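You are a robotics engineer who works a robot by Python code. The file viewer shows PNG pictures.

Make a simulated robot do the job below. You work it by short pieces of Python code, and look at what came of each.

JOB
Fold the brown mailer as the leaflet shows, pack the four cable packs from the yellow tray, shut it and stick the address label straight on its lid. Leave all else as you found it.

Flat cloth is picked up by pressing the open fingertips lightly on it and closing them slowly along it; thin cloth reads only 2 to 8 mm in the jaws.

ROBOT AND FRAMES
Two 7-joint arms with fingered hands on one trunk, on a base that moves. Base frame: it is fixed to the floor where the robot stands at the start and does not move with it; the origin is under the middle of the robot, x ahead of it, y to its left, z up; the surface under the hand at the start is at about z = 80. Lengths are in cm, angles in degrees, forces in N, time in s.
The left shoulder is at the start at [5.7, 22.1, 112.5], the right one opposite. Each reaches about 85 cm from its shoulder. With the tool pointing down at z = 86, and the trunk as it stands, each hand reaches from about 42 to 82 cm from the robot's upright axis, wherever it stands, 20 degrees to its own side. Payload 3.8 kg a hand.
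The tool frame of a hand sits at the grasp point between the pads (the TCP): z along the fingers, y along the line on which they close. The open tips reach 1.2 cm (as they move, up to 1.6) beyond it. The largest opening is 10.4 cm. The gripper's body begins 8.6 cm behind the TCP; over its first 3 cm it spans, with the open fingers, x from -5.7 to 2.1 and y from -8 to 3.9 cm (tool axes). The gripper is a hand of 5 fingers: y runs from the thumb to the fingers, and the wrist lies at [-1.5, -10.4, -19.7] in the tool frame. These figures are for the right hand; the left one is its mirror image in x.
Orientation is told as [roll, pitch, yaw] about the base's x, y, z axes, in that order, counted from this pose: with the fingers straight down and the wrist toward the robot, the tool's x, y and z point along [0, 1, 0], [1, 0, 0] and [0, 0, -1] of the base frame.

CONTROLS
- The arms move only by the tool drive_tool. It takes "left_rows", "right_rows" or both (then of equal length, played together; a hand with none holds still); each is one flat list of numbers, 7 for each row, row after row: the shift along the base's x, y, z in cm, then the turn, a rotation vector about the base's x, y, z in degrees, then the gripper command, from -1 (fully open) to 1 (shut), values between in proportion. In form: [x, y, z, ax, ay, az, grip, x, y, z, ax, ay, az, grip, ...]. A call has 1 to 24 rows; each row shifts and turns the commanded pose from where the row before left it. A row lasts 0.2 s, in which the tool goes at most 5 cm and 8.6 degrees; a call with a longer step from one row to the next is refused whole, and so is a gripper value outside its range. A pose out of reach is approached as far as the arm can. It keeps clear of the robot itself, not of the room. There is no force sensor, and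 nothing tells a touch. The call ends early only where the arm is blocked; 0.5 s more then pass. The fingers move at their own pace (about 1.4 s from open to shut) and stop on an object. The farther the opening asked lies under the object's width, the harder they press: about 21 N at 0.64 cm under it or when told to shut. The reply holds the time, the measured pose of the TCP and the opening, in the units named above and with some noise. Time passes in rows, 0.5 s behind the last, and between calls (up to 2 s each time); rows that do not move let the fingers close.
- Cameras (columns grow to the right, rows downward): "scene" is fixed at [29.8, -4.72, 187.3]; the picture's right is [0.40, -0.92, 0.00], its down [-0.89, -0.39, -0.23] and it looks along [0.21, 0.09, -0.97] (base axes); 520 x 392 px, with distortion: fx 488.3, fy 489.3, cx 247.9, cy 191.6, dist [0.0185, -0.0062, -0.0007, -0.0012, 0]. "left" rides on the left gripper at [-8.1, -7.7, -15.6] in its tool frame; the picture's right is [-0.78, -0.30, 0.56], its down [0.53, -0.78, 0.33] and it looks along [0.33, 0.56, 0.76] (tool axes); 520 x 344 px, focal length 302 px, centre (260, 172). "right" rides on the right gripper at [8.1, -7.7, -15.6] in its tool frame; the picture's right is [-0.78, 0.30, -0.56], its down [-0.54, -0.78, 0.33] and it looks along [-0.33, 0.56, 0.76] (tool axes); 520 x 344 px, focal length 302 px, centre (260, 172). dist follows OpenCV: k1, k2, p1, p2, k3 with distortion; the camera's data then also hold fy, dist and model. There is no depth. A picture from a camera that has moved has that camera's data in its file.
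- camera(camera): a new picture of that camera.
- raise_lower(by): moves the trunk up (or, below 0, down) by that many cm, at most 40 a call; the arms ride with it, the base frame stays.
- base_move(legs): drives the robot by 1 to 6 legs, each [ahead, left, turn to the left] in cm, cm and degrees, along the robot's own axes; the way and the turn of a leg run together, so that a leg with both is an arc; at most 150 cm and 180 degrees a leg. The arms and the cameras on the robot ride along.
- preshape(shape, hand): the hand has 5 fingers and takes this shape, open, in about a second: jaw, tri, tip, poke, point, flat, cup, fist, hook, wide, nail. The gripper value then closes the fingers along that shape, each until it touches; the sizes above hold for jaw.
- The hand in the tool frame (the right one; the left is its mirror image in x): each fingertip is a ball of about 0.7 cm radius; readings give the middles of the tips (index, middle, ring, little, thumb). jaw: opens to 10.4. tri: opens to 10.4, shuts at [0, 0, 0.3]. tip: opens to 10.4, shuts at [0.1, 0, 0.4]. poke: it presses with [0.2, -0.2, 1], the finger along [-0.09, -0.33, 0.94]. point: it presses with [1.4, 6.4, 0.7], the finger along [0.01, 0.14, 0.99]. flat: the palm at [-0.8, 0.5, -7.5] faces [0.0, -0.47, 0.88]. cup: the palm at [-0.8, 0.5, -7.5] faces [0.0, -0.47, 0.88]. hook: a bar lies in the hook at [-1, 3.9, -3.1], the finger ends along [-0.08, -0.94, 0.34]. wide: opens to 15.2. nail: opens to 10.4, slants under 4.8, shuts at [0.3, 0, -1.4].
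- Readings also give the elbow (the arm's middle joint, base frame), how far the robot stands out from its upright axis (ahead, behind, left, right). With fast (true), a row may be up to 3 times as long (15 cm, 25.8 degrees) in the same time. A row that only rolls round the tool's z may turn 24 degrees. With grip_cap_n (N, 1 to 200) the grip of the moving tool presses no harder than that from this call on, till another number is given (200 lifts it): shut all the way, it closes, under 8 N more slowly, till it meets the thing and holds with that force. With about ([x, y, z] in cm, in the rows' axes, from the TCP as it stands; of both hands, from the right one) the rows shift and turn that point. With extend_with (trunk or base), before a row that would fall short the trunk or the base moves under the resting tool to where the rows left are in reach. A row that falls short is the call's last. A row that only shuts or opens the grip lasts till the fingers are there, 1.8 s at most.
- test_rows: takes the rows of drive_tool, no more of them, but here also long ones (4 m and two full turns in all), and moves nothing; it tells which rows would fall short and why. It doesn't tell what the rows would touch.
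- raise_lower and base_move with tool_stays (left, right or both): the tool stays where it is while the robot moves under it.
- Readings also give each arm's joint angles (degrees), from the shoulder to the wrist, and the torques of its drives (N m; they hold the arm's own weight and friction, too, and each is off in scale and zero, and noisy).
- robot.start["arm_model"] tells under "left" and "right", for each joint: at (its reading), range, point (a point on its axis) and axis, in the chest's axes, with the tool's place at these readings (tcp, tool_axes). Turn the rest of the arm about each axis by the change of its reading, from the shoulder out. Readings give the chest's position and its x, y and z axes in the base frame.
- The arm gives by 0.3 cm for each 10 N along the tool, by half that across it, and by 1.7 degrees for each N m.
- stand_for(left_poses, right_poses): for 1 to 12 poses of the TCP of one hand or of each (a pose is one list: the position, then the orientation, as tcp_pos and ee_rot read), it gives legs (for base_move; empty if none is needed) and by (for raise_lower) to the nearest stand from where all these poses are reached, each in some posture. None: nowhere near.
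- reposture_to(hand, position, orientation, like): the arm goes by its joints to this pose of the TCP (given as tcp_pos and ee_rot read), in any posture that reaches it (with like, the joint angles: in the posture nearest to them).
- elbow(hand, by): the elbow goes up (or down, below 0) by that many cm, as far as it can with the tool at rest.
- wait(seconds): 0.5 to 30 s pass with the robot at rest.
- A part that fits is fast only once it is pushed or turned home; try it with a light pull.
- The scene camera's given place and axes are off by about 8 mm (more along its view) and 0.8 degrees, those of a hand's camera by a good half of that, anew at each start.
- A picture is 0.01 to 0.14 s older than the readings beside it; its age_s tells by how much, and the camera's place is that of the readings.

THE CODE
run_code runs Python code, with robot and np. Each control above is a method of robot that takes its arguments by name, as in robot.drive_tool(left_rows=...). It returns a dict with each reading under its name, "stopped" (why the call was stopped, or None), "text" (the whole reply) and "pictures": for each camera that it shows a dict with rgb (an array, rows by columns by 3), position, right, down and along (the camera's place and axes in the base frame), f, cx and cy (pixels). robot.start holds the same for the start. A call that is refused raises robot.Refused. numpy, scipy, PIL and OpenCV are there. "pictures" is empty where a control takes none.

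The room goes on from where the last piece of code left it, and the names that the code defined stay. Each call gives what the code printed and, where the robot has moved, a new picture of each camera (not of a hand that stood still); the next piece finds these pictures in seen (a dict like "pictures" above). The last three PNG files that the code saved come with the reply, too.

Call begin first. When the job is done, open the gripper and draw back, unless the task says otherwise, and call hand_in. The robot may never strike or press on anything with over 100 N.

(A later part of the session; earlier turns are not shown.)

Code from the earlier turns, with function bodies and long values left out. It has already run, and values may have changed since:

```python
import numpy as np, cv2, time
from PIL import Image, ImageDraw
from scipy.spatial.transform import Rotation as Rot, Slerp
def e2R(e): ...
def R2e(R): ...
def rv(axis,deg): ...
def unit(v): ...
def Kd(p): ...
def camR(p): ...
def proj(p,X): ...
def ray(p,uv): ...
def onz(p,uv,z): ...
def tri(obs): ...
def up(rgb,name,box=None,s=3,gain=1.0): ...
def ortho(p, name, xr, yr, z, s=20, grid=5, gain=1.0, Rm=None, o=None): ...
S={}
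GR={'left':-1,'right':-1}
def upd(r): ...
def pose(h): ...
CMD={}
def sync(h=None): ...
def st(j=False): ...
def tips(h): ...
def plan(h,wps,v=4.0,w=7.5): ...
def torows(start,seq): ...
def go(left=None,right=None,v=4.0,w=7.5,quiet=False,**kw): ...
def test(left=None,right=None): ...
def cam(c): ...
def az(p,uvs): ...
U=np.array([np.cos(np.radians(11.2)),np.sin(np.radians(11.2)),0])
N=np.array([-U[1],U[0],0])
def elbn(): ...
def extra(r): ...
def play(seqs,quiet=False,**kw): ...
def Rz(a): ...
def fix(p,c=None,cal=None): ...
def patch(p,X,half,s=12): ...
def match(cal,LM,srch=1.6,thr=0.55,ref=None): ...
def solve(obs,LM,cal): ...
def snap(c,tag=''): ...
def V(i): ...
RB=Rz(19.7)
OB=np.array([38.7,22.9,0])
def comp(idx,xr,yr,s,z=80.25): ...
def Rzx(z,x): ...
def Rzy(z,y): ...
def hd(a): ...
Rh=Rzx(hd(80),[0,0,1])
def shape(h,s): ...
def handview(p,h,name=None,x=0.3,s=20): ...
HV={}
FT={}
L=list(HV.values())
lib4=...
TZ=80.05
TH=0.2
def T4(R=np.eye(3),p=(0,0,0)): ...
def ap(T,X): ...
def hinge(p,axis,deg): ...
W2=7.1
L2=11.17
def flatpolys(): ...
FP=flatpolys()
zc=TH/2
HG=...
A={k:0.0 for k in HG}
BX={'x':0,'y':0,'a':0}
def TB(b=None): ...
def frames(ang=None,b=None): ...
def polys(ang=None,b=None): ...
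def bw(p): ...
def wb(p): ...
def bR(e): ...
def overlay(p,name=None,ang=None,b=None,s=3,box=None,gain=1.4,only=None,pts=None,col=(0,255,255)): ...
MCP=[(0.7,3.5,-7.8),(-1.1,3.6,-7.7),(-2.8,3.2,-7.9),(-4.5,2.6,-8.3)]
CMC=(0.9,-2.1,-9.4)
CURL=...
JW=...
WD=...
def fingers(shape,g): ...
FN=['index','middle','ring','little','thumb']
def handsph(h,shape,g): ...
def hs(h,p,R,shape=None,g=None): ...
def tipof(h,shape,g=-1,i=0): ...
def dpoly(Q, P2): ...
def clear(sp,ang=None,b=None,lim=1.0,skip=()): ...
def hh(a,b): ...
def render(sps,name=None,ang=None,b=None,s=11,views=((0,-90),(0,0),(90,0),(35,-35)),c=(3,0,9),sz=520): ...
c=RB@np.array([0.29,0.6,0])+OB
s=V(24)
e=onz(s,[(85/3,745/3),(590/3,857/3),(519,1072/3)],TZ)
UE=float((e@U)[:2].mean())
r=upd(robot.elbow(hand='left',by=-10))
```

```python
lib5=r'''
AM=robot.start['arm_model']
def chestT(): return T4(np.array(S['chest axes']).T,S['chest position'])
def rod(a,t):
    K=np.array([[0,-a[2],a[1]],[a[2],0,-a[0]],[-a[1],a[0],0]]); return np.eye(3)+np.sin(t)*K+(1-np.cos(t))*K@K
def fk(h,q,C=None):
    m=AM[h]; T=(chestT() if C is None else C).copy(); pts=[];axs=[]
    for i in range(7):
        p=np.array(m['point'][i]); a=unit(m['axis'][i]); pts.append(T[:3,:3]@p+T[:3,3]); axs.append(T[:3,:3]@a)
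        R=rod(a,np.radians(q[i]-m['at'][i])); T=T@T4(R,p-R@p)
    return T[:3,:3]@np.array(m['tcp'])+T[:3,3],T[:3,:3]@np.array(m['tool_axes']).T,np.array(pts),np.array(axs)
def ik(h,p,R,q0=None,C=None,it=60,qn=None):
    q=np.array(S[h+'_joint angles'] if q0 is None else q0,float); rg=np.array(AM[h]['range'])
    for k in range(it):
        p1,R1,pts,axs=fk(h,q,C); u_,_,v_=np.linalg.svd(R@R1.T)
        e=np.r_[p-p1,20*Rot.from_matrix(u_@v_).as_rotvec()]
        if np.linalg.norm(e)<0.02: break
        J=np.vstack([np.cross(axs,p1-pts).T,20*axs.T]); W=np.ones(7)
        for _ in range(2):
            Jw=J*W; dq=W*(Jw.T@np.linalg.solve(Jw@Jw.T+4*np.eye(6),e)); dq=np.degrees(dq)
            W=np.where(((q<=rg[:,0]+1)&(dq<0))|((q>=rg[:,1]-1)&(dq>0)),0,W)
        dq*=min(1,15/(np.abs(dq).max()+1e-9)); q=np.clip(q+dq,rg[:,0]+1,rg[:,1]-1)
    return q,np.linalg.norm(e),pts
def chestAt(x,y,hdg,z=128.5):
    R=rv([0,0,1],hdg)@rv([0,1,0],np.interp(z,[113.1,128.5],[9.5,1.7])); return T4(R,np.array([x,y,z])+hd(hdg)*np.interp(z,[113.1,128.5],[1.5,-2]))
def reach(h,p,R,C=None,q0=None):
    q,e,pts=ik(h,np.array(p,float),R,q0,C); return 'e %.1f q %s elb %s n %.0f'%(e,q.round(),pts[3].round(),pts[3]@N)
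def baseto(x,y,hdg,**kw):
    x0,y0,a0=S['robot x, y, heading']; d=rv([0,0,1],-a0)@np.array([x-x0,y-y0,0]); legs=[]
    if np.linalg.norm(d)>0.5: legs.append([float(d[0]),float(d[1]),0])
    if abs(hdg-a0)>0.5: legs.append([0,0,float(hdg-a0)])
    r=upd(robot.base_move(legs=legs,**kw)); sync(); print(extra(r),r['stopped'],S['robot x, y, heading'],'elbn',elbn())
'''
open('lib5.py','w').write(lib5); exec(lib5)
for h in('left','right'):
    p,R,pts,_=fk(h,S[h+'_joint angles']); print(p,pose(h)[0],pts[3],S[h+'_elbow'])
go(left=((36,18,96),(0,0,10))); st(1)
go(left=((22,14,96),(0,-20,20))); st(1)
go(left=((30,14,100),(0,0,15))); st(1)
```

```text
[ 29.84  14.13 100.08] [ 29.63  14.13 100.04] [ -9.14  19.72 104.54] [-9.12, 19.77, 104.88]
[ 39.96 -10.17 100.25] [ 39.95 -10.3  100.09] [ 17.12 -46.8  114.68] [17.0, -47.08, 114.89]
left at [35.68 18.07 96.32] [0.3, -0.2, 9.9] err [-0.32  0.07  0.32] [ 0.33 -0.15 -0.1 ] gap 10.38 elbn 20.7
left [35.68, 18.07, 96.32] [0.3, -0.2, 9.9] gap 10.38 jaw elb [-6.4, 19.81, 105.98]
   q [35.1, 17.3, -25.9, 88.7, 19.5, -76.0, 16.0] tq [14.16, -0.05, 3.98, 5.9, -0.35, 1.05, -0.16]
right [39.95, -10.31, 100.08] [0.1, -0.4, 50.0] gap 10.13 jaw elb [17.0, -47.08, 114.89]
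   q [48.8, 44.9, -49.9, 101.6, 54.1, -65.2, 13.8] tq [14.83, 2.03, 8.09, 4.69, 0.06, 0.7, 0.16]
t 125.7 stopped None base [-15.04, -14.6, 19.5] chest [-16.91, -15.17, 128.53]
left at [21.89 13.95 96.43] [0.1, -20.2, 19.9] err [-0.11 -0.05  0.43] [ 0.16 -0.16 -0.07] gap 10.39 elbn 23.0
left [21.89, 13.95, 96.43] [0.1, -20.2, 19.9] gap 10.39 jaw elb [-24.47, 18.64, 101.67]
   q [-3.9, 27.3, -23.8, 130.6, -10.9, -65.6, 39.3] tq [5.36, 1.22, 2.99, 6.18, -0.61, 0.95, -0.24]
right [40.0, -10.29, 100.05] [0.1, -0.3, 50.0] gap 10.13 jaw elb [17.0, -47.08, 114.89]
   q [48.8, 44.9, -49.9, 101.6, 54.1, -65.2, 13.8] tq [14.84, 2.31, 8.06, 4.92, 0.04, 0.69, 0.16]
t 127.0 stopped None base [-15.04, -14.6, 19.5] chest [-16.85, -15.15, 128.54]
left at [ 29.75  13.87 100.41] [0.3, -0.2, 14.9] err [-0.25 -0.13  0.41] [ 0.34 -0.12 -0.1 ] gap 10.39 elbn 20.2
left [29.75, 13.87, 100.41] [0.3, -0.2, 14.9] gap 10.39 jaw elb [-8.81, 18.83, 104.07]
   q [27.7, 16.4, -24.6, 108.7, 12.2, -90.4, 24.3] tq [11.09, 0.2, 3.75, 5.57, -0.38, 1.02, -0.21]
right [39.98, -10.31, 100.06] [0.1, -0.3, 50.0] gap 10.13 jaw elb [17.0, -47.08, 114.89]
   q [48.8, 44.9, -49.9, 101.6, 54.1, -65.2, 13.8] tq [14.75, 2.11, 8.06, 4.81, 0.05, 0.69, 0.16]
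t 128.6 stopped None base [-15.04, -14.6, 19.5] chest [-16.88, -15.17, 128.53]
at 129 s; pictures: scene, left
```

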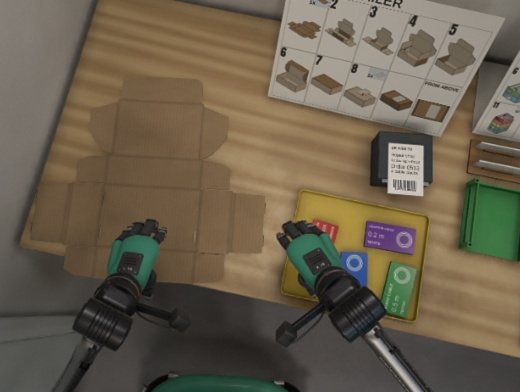

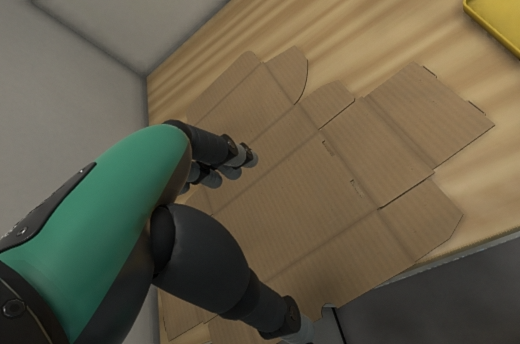

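```python
for yaw,pt in((80,-30),(100,-30),(90,-45)):
    print(reach('left',(16,26,108),e2R((0,pt,yaw))))
test(left=((16,26,108),(0,-30,80)))
print(onz(V(24),[(100,315),(90,335)],0)@np.c_[U,N])
```

```text
e 0.0 q [  15.   18.  -27.  128.  -51. -114.   57.] elb [-14.  17. 102.] n 20
e 0.0 q [  18.   -3.  -20.  113.  -76. -114.   55.] elb [ -9.   8. 101.] n 10
e 0.0 q [  15.   14.  -33.  117.  -72. -114.   62.] elb [-14.  15. 101.] n 18
every row is in reach
left fingertips at the last pose, as now bent (base frame): [[17.4, 31.0, 110.9], [15.7, 31.5, 110.9], [14.0, 31.6, 111.3], [12.3, 30.7, 112.8], [15.0, 21.1, 105.1]]
[[13.75 42.87]
 [ 6.07 44.48]]
at 129 s; pictures: scene
```

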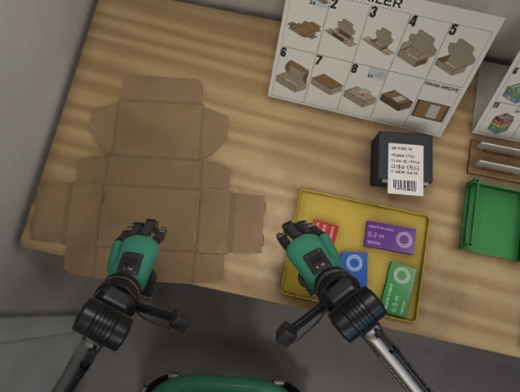

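```python
go(left=((14,24,106),(0,-25,95)),w=6); a=snap('left'); up(a,'a.png',s=2.5,gain=1.4); st(1)
def onn(p,uv,n):
    r=ray(p,uv); t=(n-p['position']@N)/(r@N); X=p['position']+r*t[:,None]; return np.c_[X@U,X[:,2]]
print(onn(a,[(0,0),(260,0),(519,0),(0,172),(260,172),(519,172),(260,343),(519,343)],45))
go(left=((30,14,100),(0,0,15)))
```

```text
left at [ 14.05  24.06 106.44] [0.0, -24.9, 95.0] err [0.05 0.06 0.44] [-0.1  -0.01 -0.  ] gap 10.39 elbn 10.3
left [14.05, 24.06, 106.44] [0.0, -24.9, 95.0] gap 10.39 jaw elb [-12.41, 8.07, 100.34]
   q [12.5, -0.7, -21.6, 121.5, -69.5, -115.3, 54.3] tq [8.21, -1.59, 0.18, 5.04, -0.86, 0.85, -0.24]
right [39.95, -10.31, 100.08] [0.1, -0.4, 50.0] gap 10.13 jaw elb [17.25, -47.02, 114.73]
   q [48.8, 44.9, -49.9, 101.6, 54.1, -65.2, 13.8] tq [14.93, 2.59, 8.03, 4.92, 0.04, 0.75, 0.17]
t 131.9 stopped None base [-15.04, -14.6, 19.5] chest [-16.91, -15.18, 128.56]
[[  7.19 131.65]
 [ 28.12 114.64]
 [ 52.95  94.46]
 [-11.56 121.19]
 [ 14.1   97.36]
 [ 46.34  67.43]
 [-13.44  63.43]
 [ 32.02   8.9 ]]
left at [ 29.84  13.93 100.  ] [0.0, -0.3, 15.0] err [-0.16 -0.07  0.  ] [ 0.08 -0.29 -0.  ] gap 10.39 elbn 18.2
at 135 s; pictures: scene, left, a.png
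```

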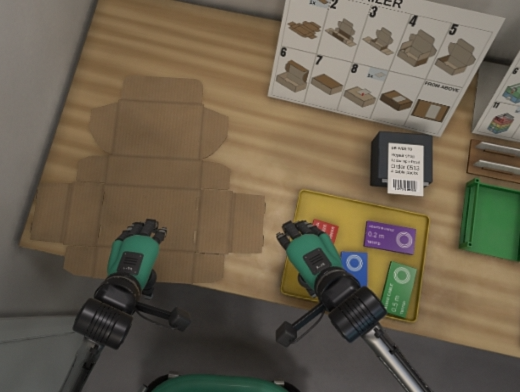

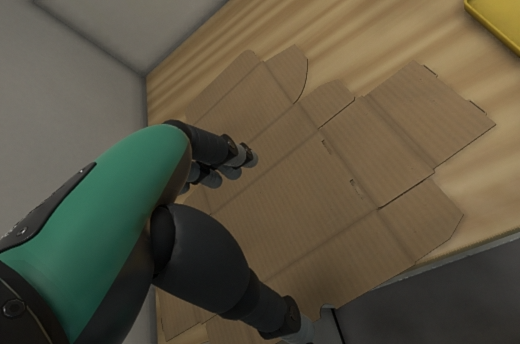

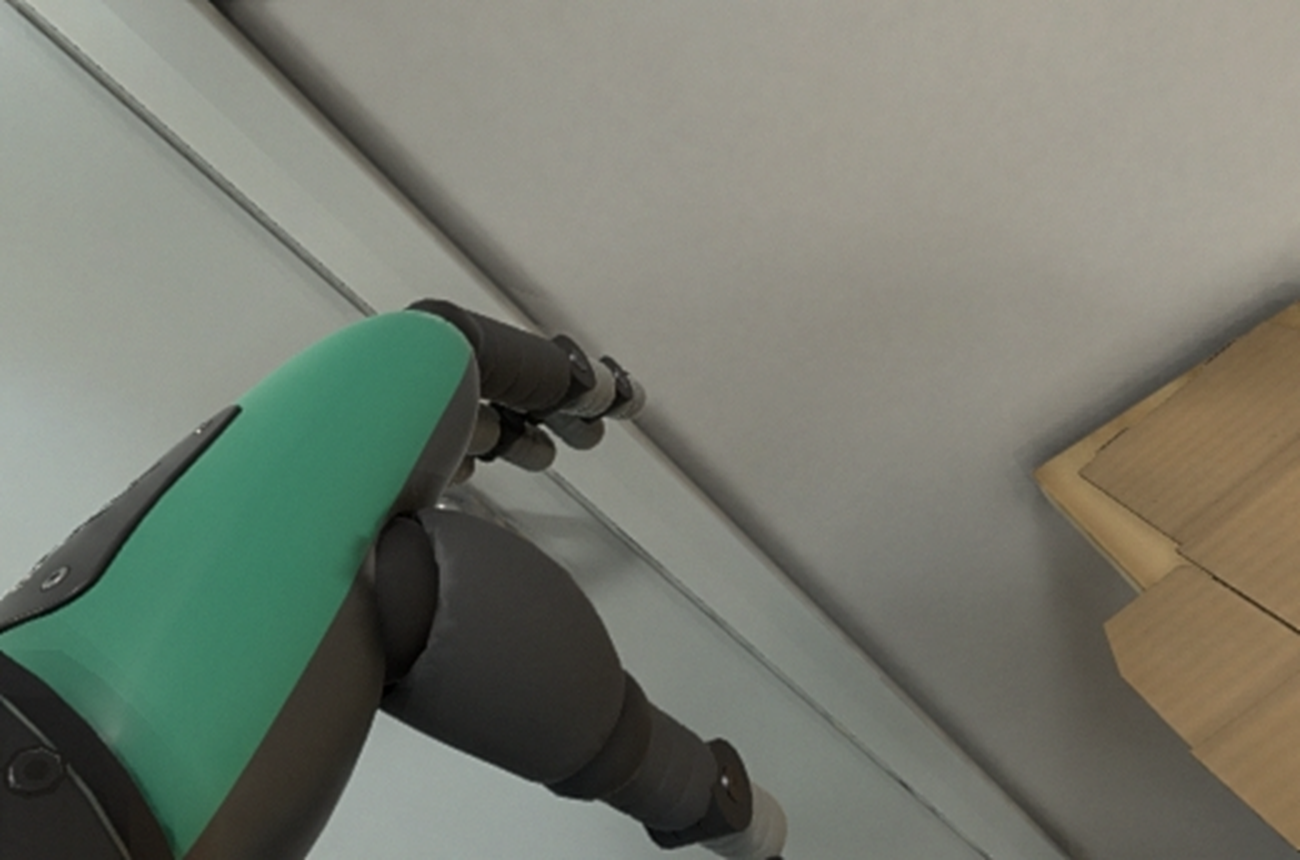

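```python
baseto(-7.5,-6.5,22)
st(1)
def at(h,pb,e,shape_,g=-1,i=0):
    """TCP pose that puts fingertip i's centre on box point pb with box-frame orientation e"""
    R=bR(e); return bw(pb)-R@tipof(h,shape_,g,i),R
for yaw in (30,45,60,75):
    p,R=at('right',(1,-4,0.9),(0,0,yaw),'poke'); print(yaw,reach('right',p,R))
for pt in (-20,-28,-40):
  for yaw in(0,-15,15):
    p,R=at('left',(-13,7,-1),(0,pt,yaw),'flat',i=1); print(pt,yaw,reach('left',p,R),clear(hs('left',p,R,'flat')))
```

```text
[] None [-7.64, -5.95, 21.8] elbn 24.6
left [36.04, 24.15, 100.05] [-0.1, -0.4, 17.6] gap 10.39 jaw elb [-2.92, 24.53, 103.1]
   q [25.5, 12.6, -21.6, 108.3, 8.8, -90.1, 20.8] tq [11.41, -0.6, 2.92, 5.76, -0.3, 0.94, -0.21]
right [47.23, 0.39, 100.02] [0.0, -0.1, 52.5] gap 10.13 jaw elb [25.87, -36.84, 114.81]
   q [48.7, 44.9, -50.0, 101.5, 54.1, -65.1, 13.8] tq [14.68, 2.38, 7.98, 4.79, 0.05, 0.68, 0.15]
t 137.4 stopped None base [-7.64, -5.95, 21.8] chest [-9.39, -7.16, 128.57]
30 e 0.0 q [ 46.   5. -65.  59.  26. -46.  27.] elb [ 22. -18. 108.] n -22
45 e 0.0 q [ 49.   6. -65.  55.  44. -42.   2.] elb [ 23. -18. 109.] n -22
60 e 0.0 q [ 51.   4. -65.  47.  63. -42. -28.] elb [ 24. -17. 110.] n -21
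75 e 0.0 q [ 55.  -3. -62.  32.  79. -48. -57.] elb [ 24. -14. 112.] n -18
-20 0 e 0.0 q [-35.  10. -11. 106. -40. -15.  47.] elb [-29.  13. 104.] n 19 {'F': ('middle2', -0.6), 'table': ('middle3', 0.58)}
-20 -15 e 0.0 q [-32.  28. -13. 105.  -2.  -8.  20.] elb [-30.  22. 105.] n 28 {'F': ('middle2', -0.64), 'eFL': ('little3', 0.67), 'table': ('middle3', 0.58)}
-20 15 e 0.0 q [-30.   9. -22. 103. -65. -36.  78.] elb [-27.  13. 102.] n 18 {'F': ('middle2', -0.64), 'table': ('middle3', 0.58)}
-28 0 e 0.0 q [-35.  -7.   1.  98. -53.   6.  45.] elb [-26.   6. 103.] n 11 {'F': ('middle2', -0.38), 'table': ('middle3', 0.58)}
-28 -15 e 0.0 q [-31.  22. -11.  96.  -8.   6.  21.] elb [-29.  20. 104.] n 25 {'F': ('middle2', -0.41), 'eFL': ('ring2', 0.76), 'table': ('middle3', 0.58)}
-28 15 e 0.0 q [-30.   5. -20.  95. -91. -32. 100.] elb [-26.  12. 102.] n 16 {'F': ('middle2', -0.41), 'table': ('middle3', 0.58)}
-40 0 e 0.0 q [-26. -20.  18.  82. -49.  32.  29.] elb [-20.   3. 103.] n 6 {'F': ('middle2', -0.03), 'table': ('middle3', 0.58)}
-40 -15 e 0.0 q [-26.  13.  -7.  80. -14.  27.  20.] elb [-26.  17. 102.] n 22 {'F': ('middle2', -0.06), 'eFL': ('ring2', 0.98), 'table': ('middle3', 0.58)}
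-40 15 e 0.0 q [ -22.    8.  -27.   79. -114.  -45.  128.] elb [-23.  14. 101.] n 18 {'F': ('middle2', -0.06), 'table': ('middle3', 0.58)}
at 137 s; pictures: scene, right, left
```

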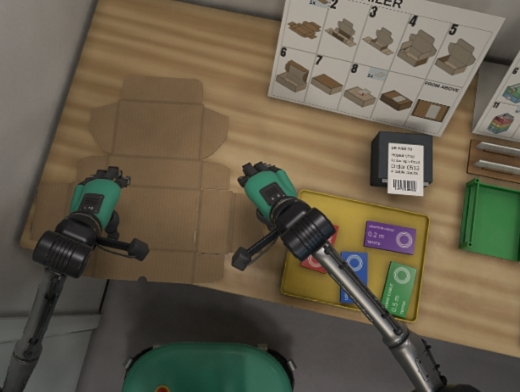

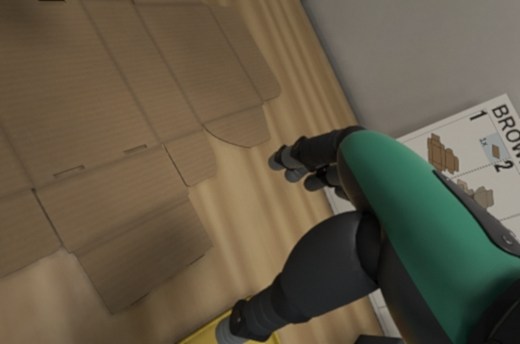

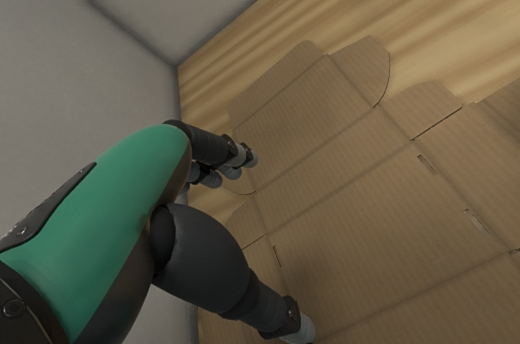

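```python
def rd(n=1):
    acc={h:[] for h in('left','right')}
    for i in range(n):
        upd(robot.wait(seconds=0.5))
        for h in acc: acc[h].append(np.r_[S[h+'_tcp_pos'],S[h+'_ee_rot']])
    return {h:np.mean(v,0) for h,v in acc.items()}
def resync(h=None,n=2):
    m=rd(n)
    for k in([h] if h else m): CMD[k]=(m[k][:3],e2R(m[k][3:]))
resync()
go(left=((24,22,98),(0,-10,20)))
shape('right','poke'); shape('left','flat')
p,R=at('right',(1,-4,5),(0,0,60),'poke'); go(right=(p,R))
def tipb(h): return wb(tips(h))
for z in(2,1.3,1.1,1.0,0.9,0.8,0.7,0.6,0.5):
    p,R=at('right',(1,-4,z),(0,0,60),'poke'); go(right=(p,R),quiet=True)
    print(z,'tcp err',pose('right')[0]-p,'tip',S['right_fingertips'][0],'tipz %.2f'%tips('right')[0][2],S['right_joint torques'])
```

```text
left at [24.02 22.15 98.04] [0.1, -9.9, 20.1] err [0.02 0.15 0.04] [0.06 0.13 0.12] gap 10.39 elbn 27.5
right at [41.22 20.22 85.48] [0.0, 0.0, 79.9] err [-0.08 -0.    0.15] [-0.   0.   0.2] gap 0.0 
2 tcp err [-0.09  0.02  0.03] tip [0.26, -0.02, 0.4] tipz 81.96 [16.74, -3.16, 5.06, 6.65, 0.38, 0.61, 0.22]
1.3 tcp err [-0.11 -0.11 -0.07] tip [0.26, -0.02, 0.4] tipz 81.16 [16.67, -3.38, 4.84, 6.71, 0.37, 0.67, 0.21]
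1.1 tcp err [-0.11 -0.01  0.05] tip [0.26, -0.02, 0.4] tipz 81.08 [16.78, -3.64, 4.66, 6.62, 0.35, 0.55, 0.21]
1.0 tcp err [ 0.07 -0.06  0.07] tip [0.26, -0.02, 0.4] tipz 81.00 [16.7, -4.11, 5.14, 6.07, 0.5, 0.66, 0.13]
0.9 tcp err [-0.23  0.03  0.18] tip [0.26, -0.02, 0.4] tipz 81.01 [16.71, -4.06, 4.82, 6.64, 0.36, 0.65, 0.19]
0.8 tcp err [-0.23  0.07  0.23] tip [0.27, -0.06, 0.22] tipz 81.14 [16.09, -3.71, 4.58, 5.72, 0.34, 0.55, 0.1]
0.7 tcp err [-0.08  0.11  0.26] tip [0.2, -0.1, 0.23] tipz 81.06 [14.54, -1.97, 3.74, 4.96, 0.06, 0.16, 0.13]
0.6 tcp err [-0.07  0.09  0.32] tip [0.25, -0.05, 0.17] tipz 81.08 [13.99, -1.05, 4.0, 3.78, -0.07, 0.29, 0.01]
0.5 tcp err [-0.17  0.03  0.53] tip [0.15, -0.07, 0.31] tipz 81.05 [13.55, -2.14, 3.45, 3.62, -0.08, 0.19, 0.0]
at 150 s; pictures: scene, right, left
```

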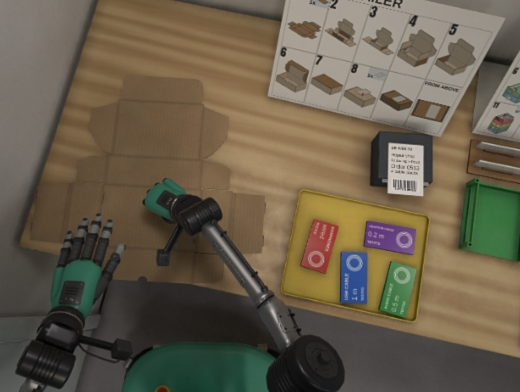

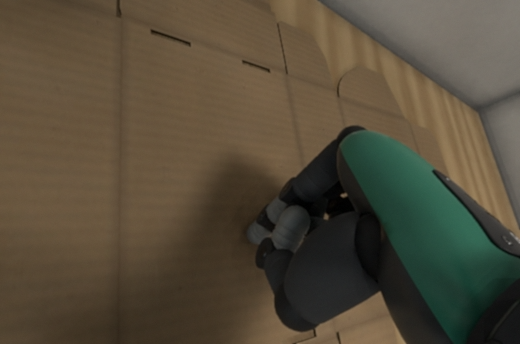

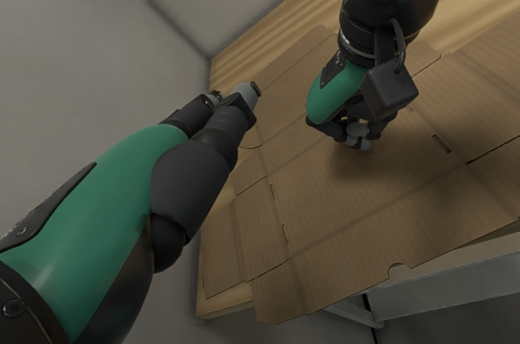

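```python
def cur(h): return hs(h,*CMD[h])
def onpanel(k,pf,off,ang=None):
    """box-frame point at flat coords pf (x,y) of panel k, 'off' from its mid-plane toward the inner face (neg = outer)"""
    return wb(ap(frames(ang)[k],[pf[0],pf[1],zc+off]))
eL=(0,-12,-8)
for pb in((-17,7,-2),(-13,7,-2)):
    p,R=at('left',pb,eL,'flat',i=1); sp=hs('left',p,R,'flat'); print(pb,clear(sp),hh(sp,cur('right')),reach('left',p,R))
for a_ in(0,10,20,40,60,80,90,110,130):
    pb=onpanel('F',(-12.9,7),-0.8,{'F':a_}); p,R=at('left',pb,eL,'flat',i=1); sp=hs('left',p,R,'flat')
    print(a_,pb,clear(sp,{'F':a_}),clear(cur('right'),{'F':a_},skip=('base',)),hh(sp,cur('right')))
render([sp,cur('right')],'a.png',{'F':130})
```

```text
(-17, 7, -2) {} ('index3', 'thumb2', 19.73) e 0.0 q [-39.  27. -15. 113. -20. -22.  38.] elb [-33.  21. 107.] n 27
(-13, 7, -2) {'F': ('middle2', 0.08), 'table': ('middle3', 0.58)} ('index3', 'thumb2', 16.45) e 0.0 q [-31.  27. -17. 110. -14. -25.  35.] elb [-30.  22. 105.] n 28
0 [-12.9   7.   -0.7] {'F': ('ring3', -0.72), 'eFL': ('ring3', 0.87), 'table': ('middle3', 0.48)} {'table': ('index3', -0.2)} ('index3', 'thumb2', 16.07)
10 [-12.95   7.     0.32] {'F': ('middle2', -0.71), 'eFL': ('ring3', 0.89), 'table': ('middle3', 0.57)} {'table': ('index3', -0.2)} ('index3', 'thumb2', 15.94)
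20 [-12.82   7.     1.33] {'F': ('middle2', -0.56), 'eFL': ('ring3', 0.94)} {'table': ('index3', -0.2)} ('index3', 'thumb2', 15.72)
40 [-12.06   7.     3.22] {'F': ('middle3', -0.04)} {'table': ('index3', -0.2)} ('thumb3', 'cam', 14.43)
60 [-10.69   7.     4.72] {'F': ('middle3', 0.0)} {'table': ('index3', -0.2)} ('thumb3', 'cam', 12.78)
80 [-8.9   7.    5.67] {'F': ('middle3', 0.0)} {'table': ('index3', -0.2)} ('thumb3', 'cam', 11.45)
90 [-7.9  7.   5.9] {'F': ('middle3', -0.0)} {'table': ('index3', -0.2)} ('thumb3', 'cam', 10.98)
110 [-5.87  7.    5.82] {'F': ('middle3', -0.0)} {'table': ('index3', -0.2)} ('index3', 'palm', 9.63)
130 [-3.98  7.    5.06] {'F': ('middle3', -0.0)} {'F': ('thumb1', -0.35), 'table': ('index3', -0.2)} ('index3', 'index1', 8.23)
at 150 s; pictures: a.png
```

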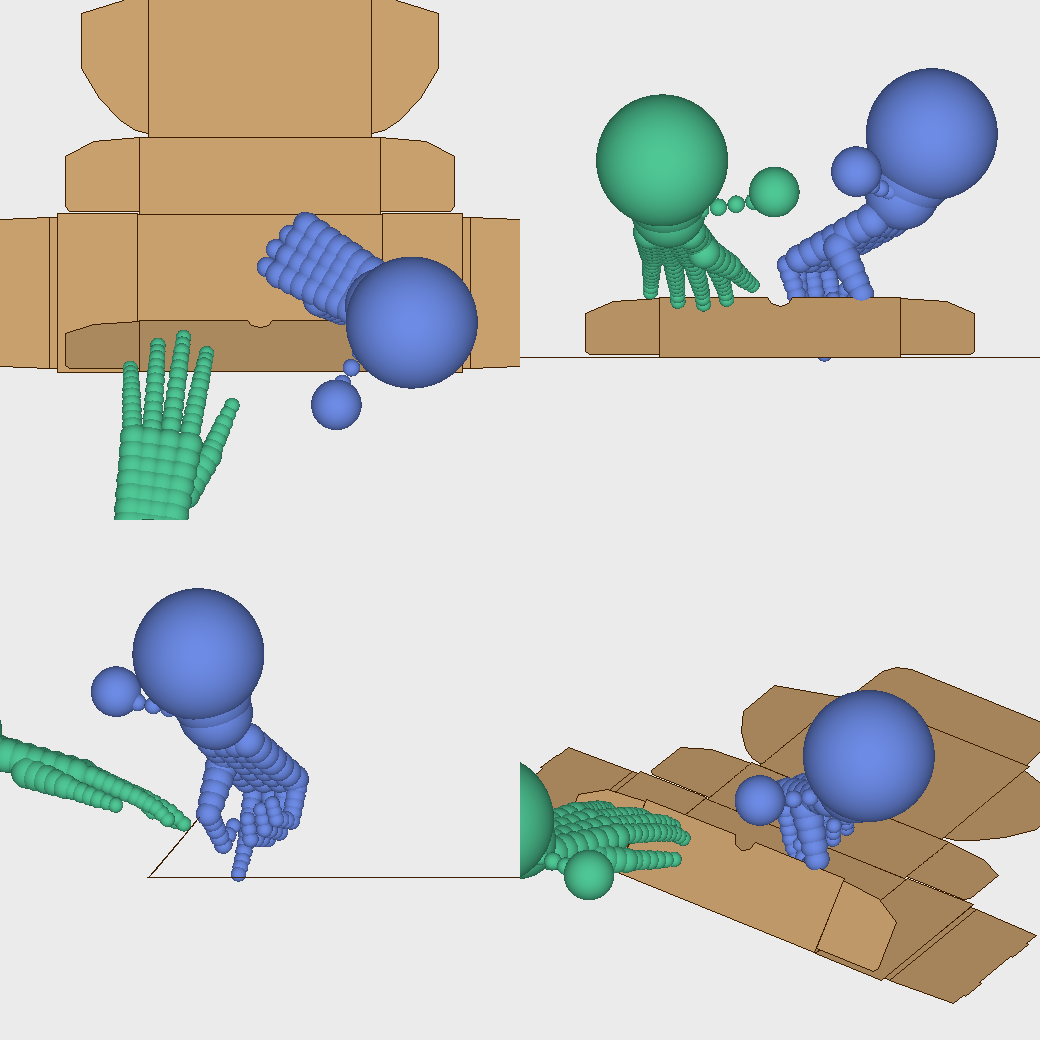

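```python
test(left=[at('left',(-18,7,6),eL,'flat',i=1),at('left',(-17,7,-2.2),eL,'flat',i=1)])
go(left=[at('left',(-18,7,6),eL,'flat',i=1),at('left',(-17,7,-2.2),eL,'flat',i=1)],v=3)
go(left=at('left',(-13.1,7,-2.2),eL,'flat',i=1),v=1.5)
a=snap('left'); overlay(a,'a.png',s=2)
wps=[at('left',onpanel('F',(-13.0,7),-0.8,{'F':a_}),eL,'flat',i=1) for a_ in range(0,61,10)]
go(left=wps,v=1.0)
print(tipb('left'),S['left_fingertips']); st(1)
a=snap('left'); overlay(a,'b.png',{'F':60},s=2); b=snap('right'); overlay(b,'c.png',{'F':60},s=2)
```

```text
every row is in reach
left fingertips at the last pose, as now bent (base frame): [[19.9, 21.9, 78.3], [20.4, 24.2, 77.9], [19.0, 26.2, 78.1], [16.2, 27.8, 78.7], [16.1, 18.1, 79.6]]
left at [10.96 21.56 73.82] [0.2, -12.1, 11.6] err [0.15 0.26 0.04] [ 0.21 -0.06 -0.06] gap 0.0 elbn 26.3
left at [14.52 22.57 73.79] [0.2, -12.0, 11.6] err [ 0.04 -0.05  0.01] [ 0.19  0.04 -0.06] gap 0.0 elbn 27.7
left at [16.53 23.34 80.58] [0.1, -11.6, 11.9] err [-0.17 -0.07 -0.21] [0.01 0.41 0.22] gap 0.0 elbn 30.6
[[-12.25   4.86   4.92]
 [-10.95   7.07   4.58]
 [-11.77   9.29   4.37]
 [-13.79  11.8    5.29]
 [-17.11   2.65   6.26]] [[-1.21, 9.71, -2.49], [1.15, 10.61, -1.95], [3.24, 9.48, -1.97], [5.46, 7.37, -3.34], [-4.06, 5.56, -4.72]]
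left [16.53, 23.34, 80.58] [0.1, -11.6, 11.9] gap 0.0 flat elb [-29.16, 25.44, 105.57]
   q [-29.1, 34.0, -16.4, 121.9, -6.4, -37.1, 34.0] tq [4.27, 2.45, 3.6, 9.23, -0.71, 2.48, -0.31]
right [41.34, 20.33, 81.58] [-0.3, -0.6, 79.8] gap 0.0 poke elb [23.55, -16.82, 109.94]
   q [50.1, 3.5, -61.4, 47.7, 60.7, -43.3, -28.1] tq [9.15, -1.78, 1.54, 2.73, 0.1, -0.89, 0.06]
t 156.9 stopped None base [-7.64, -5.95, 21.8] chest [-9.61, -7.21, 128.56]
at 157 s; pictures: scene, right, left, a.png, b.png, c.png
```

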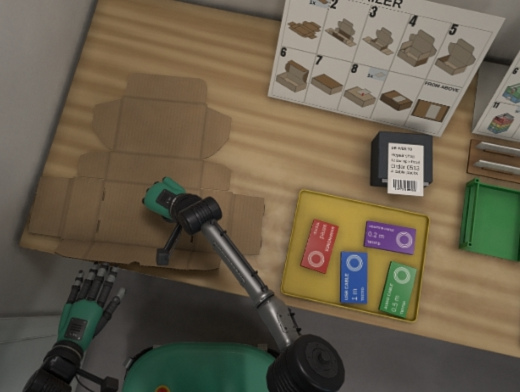

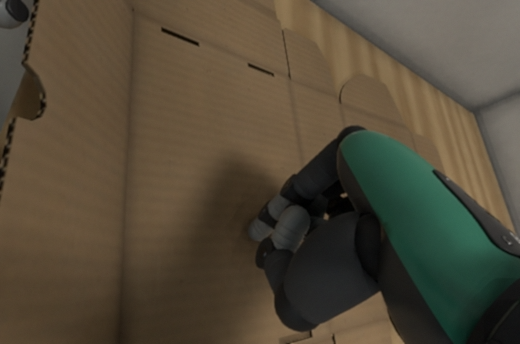

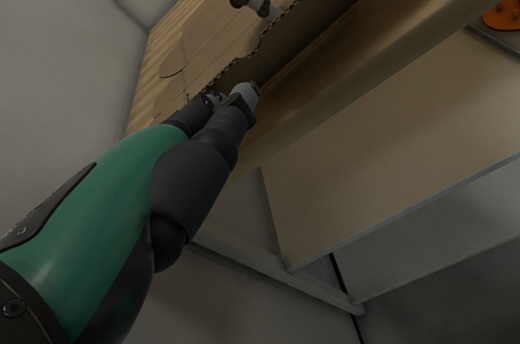

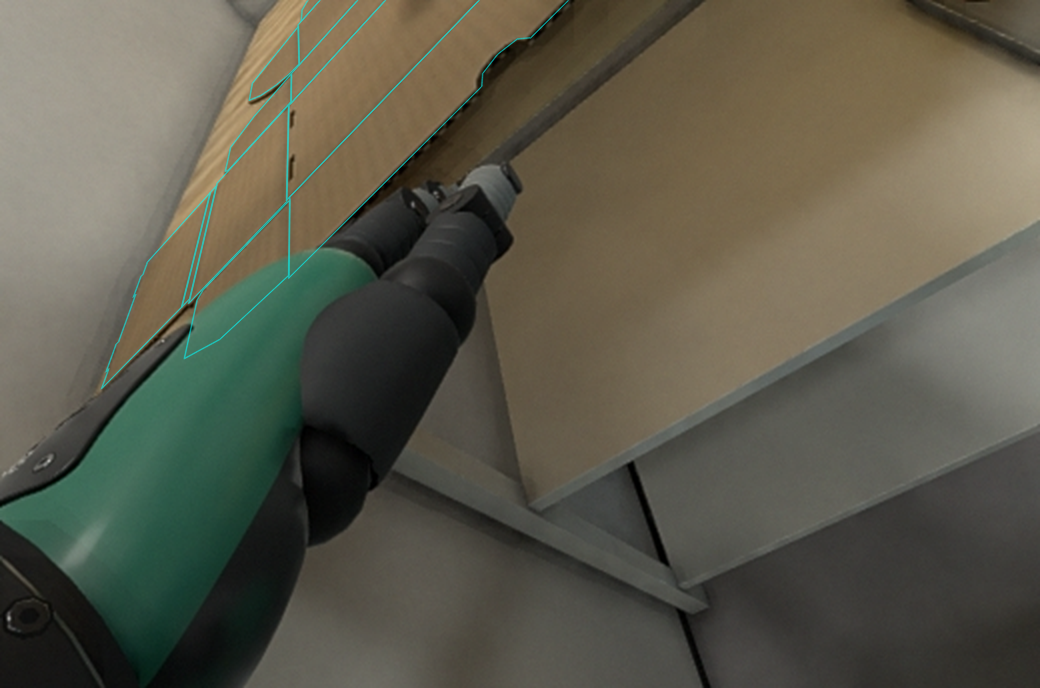

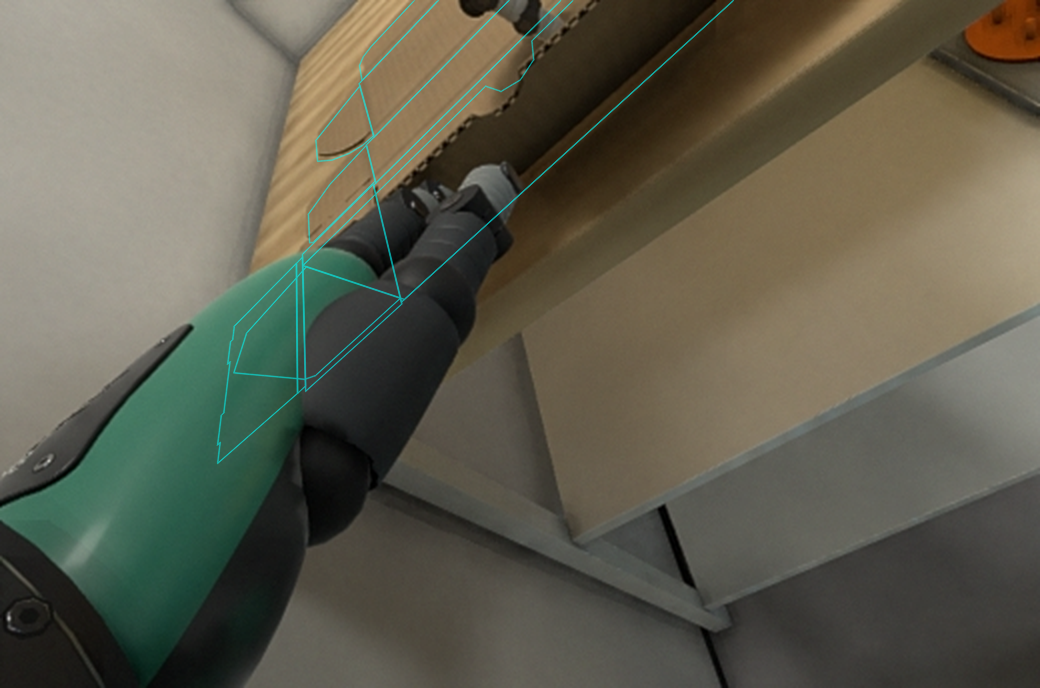

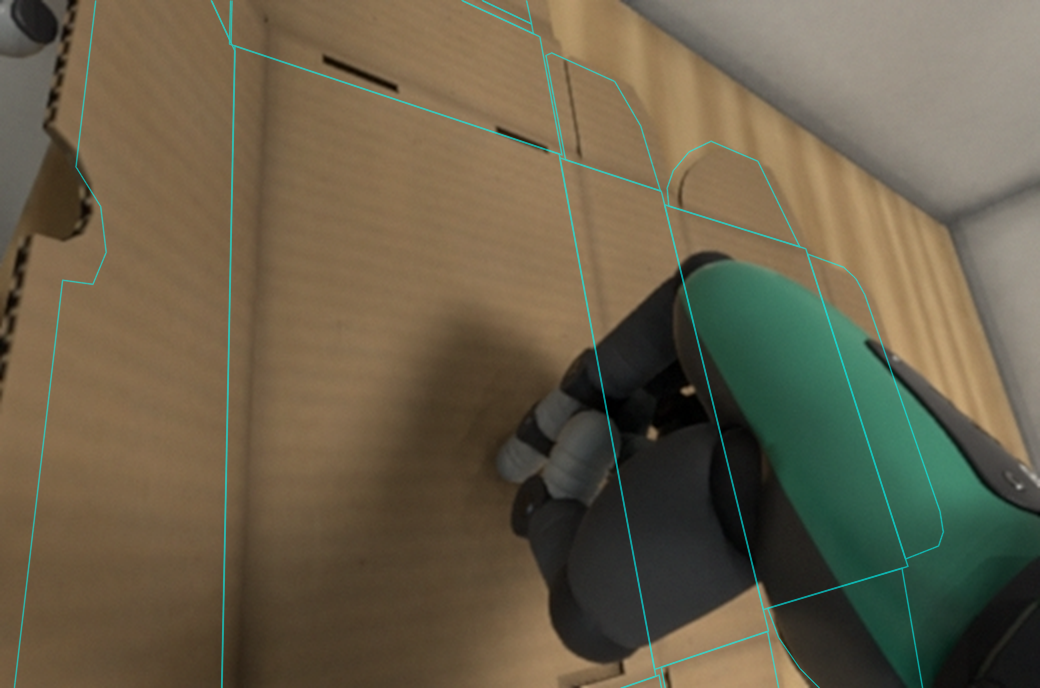

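```python
b0=snap('right'); s0=snap('scene')
go(left=at('left',(-17,7,5),eL,'flat',i=1),v=1.5)
go(left=at('left',(-17,7,12),eL,'flat',i=1),v=3)
upd(robot.elbow(hand='left',by=-4))
st(1); print(elbn())
a=snap('left'); overlay(a,'a.png',{'F':20},s=3); b=snap('right'); overlay(b,'b.png',{'F':20},s=2); s=snap('scene'); overlay(s,'c.png',{'F':20},s=4,box=(0,50,300,330))
```

```text
left at [10.84 21.19 81.02] [0.2, -12.2, 11.5] err [ 0.03 -0.11  0.04] [ 0.23 -0.16 -0.16] gap 0.0 elbn 29.5
left at [10.89 21.25 88.32] [0.2, -12.1, 11.5] err [ 0.08 -0.05  0.34] [ 0.21 -0.06 -0.16] gap 0.0 elbn 31.6
left [10.81, 21.11, 88.1] [0.2, -12.2, 11.5] gap 0.0 flat elb [-35.41, 13.16, 108.71]
   q [-50.2, 13.4, -1.5, 142.0, 5.5, -40.3, 1.7] tq [-3.71, 1.26, 0.6, 7.28, -0.12, 1.23, -0.16]
right [41.12, 20.04, 81.04] [-0.1, 0.0, 79.8] gap 0.0 poke elb [23.49, -17.03, 109.86]
   q [49.9, 3.3, -61.7, 47.1, 60.7, -43.3, -28.4] tq [15.44, -3.2, 4.24, 5.49, 0.38, 0.46, 0.11]
t 160.9 stopped None base [-7.64, -5.95, 21.8] chest [-9.44, -7.28, 128.51]
19.8
at 161 s; pictures: scene, right, left, a.png, b.png, c.png
```

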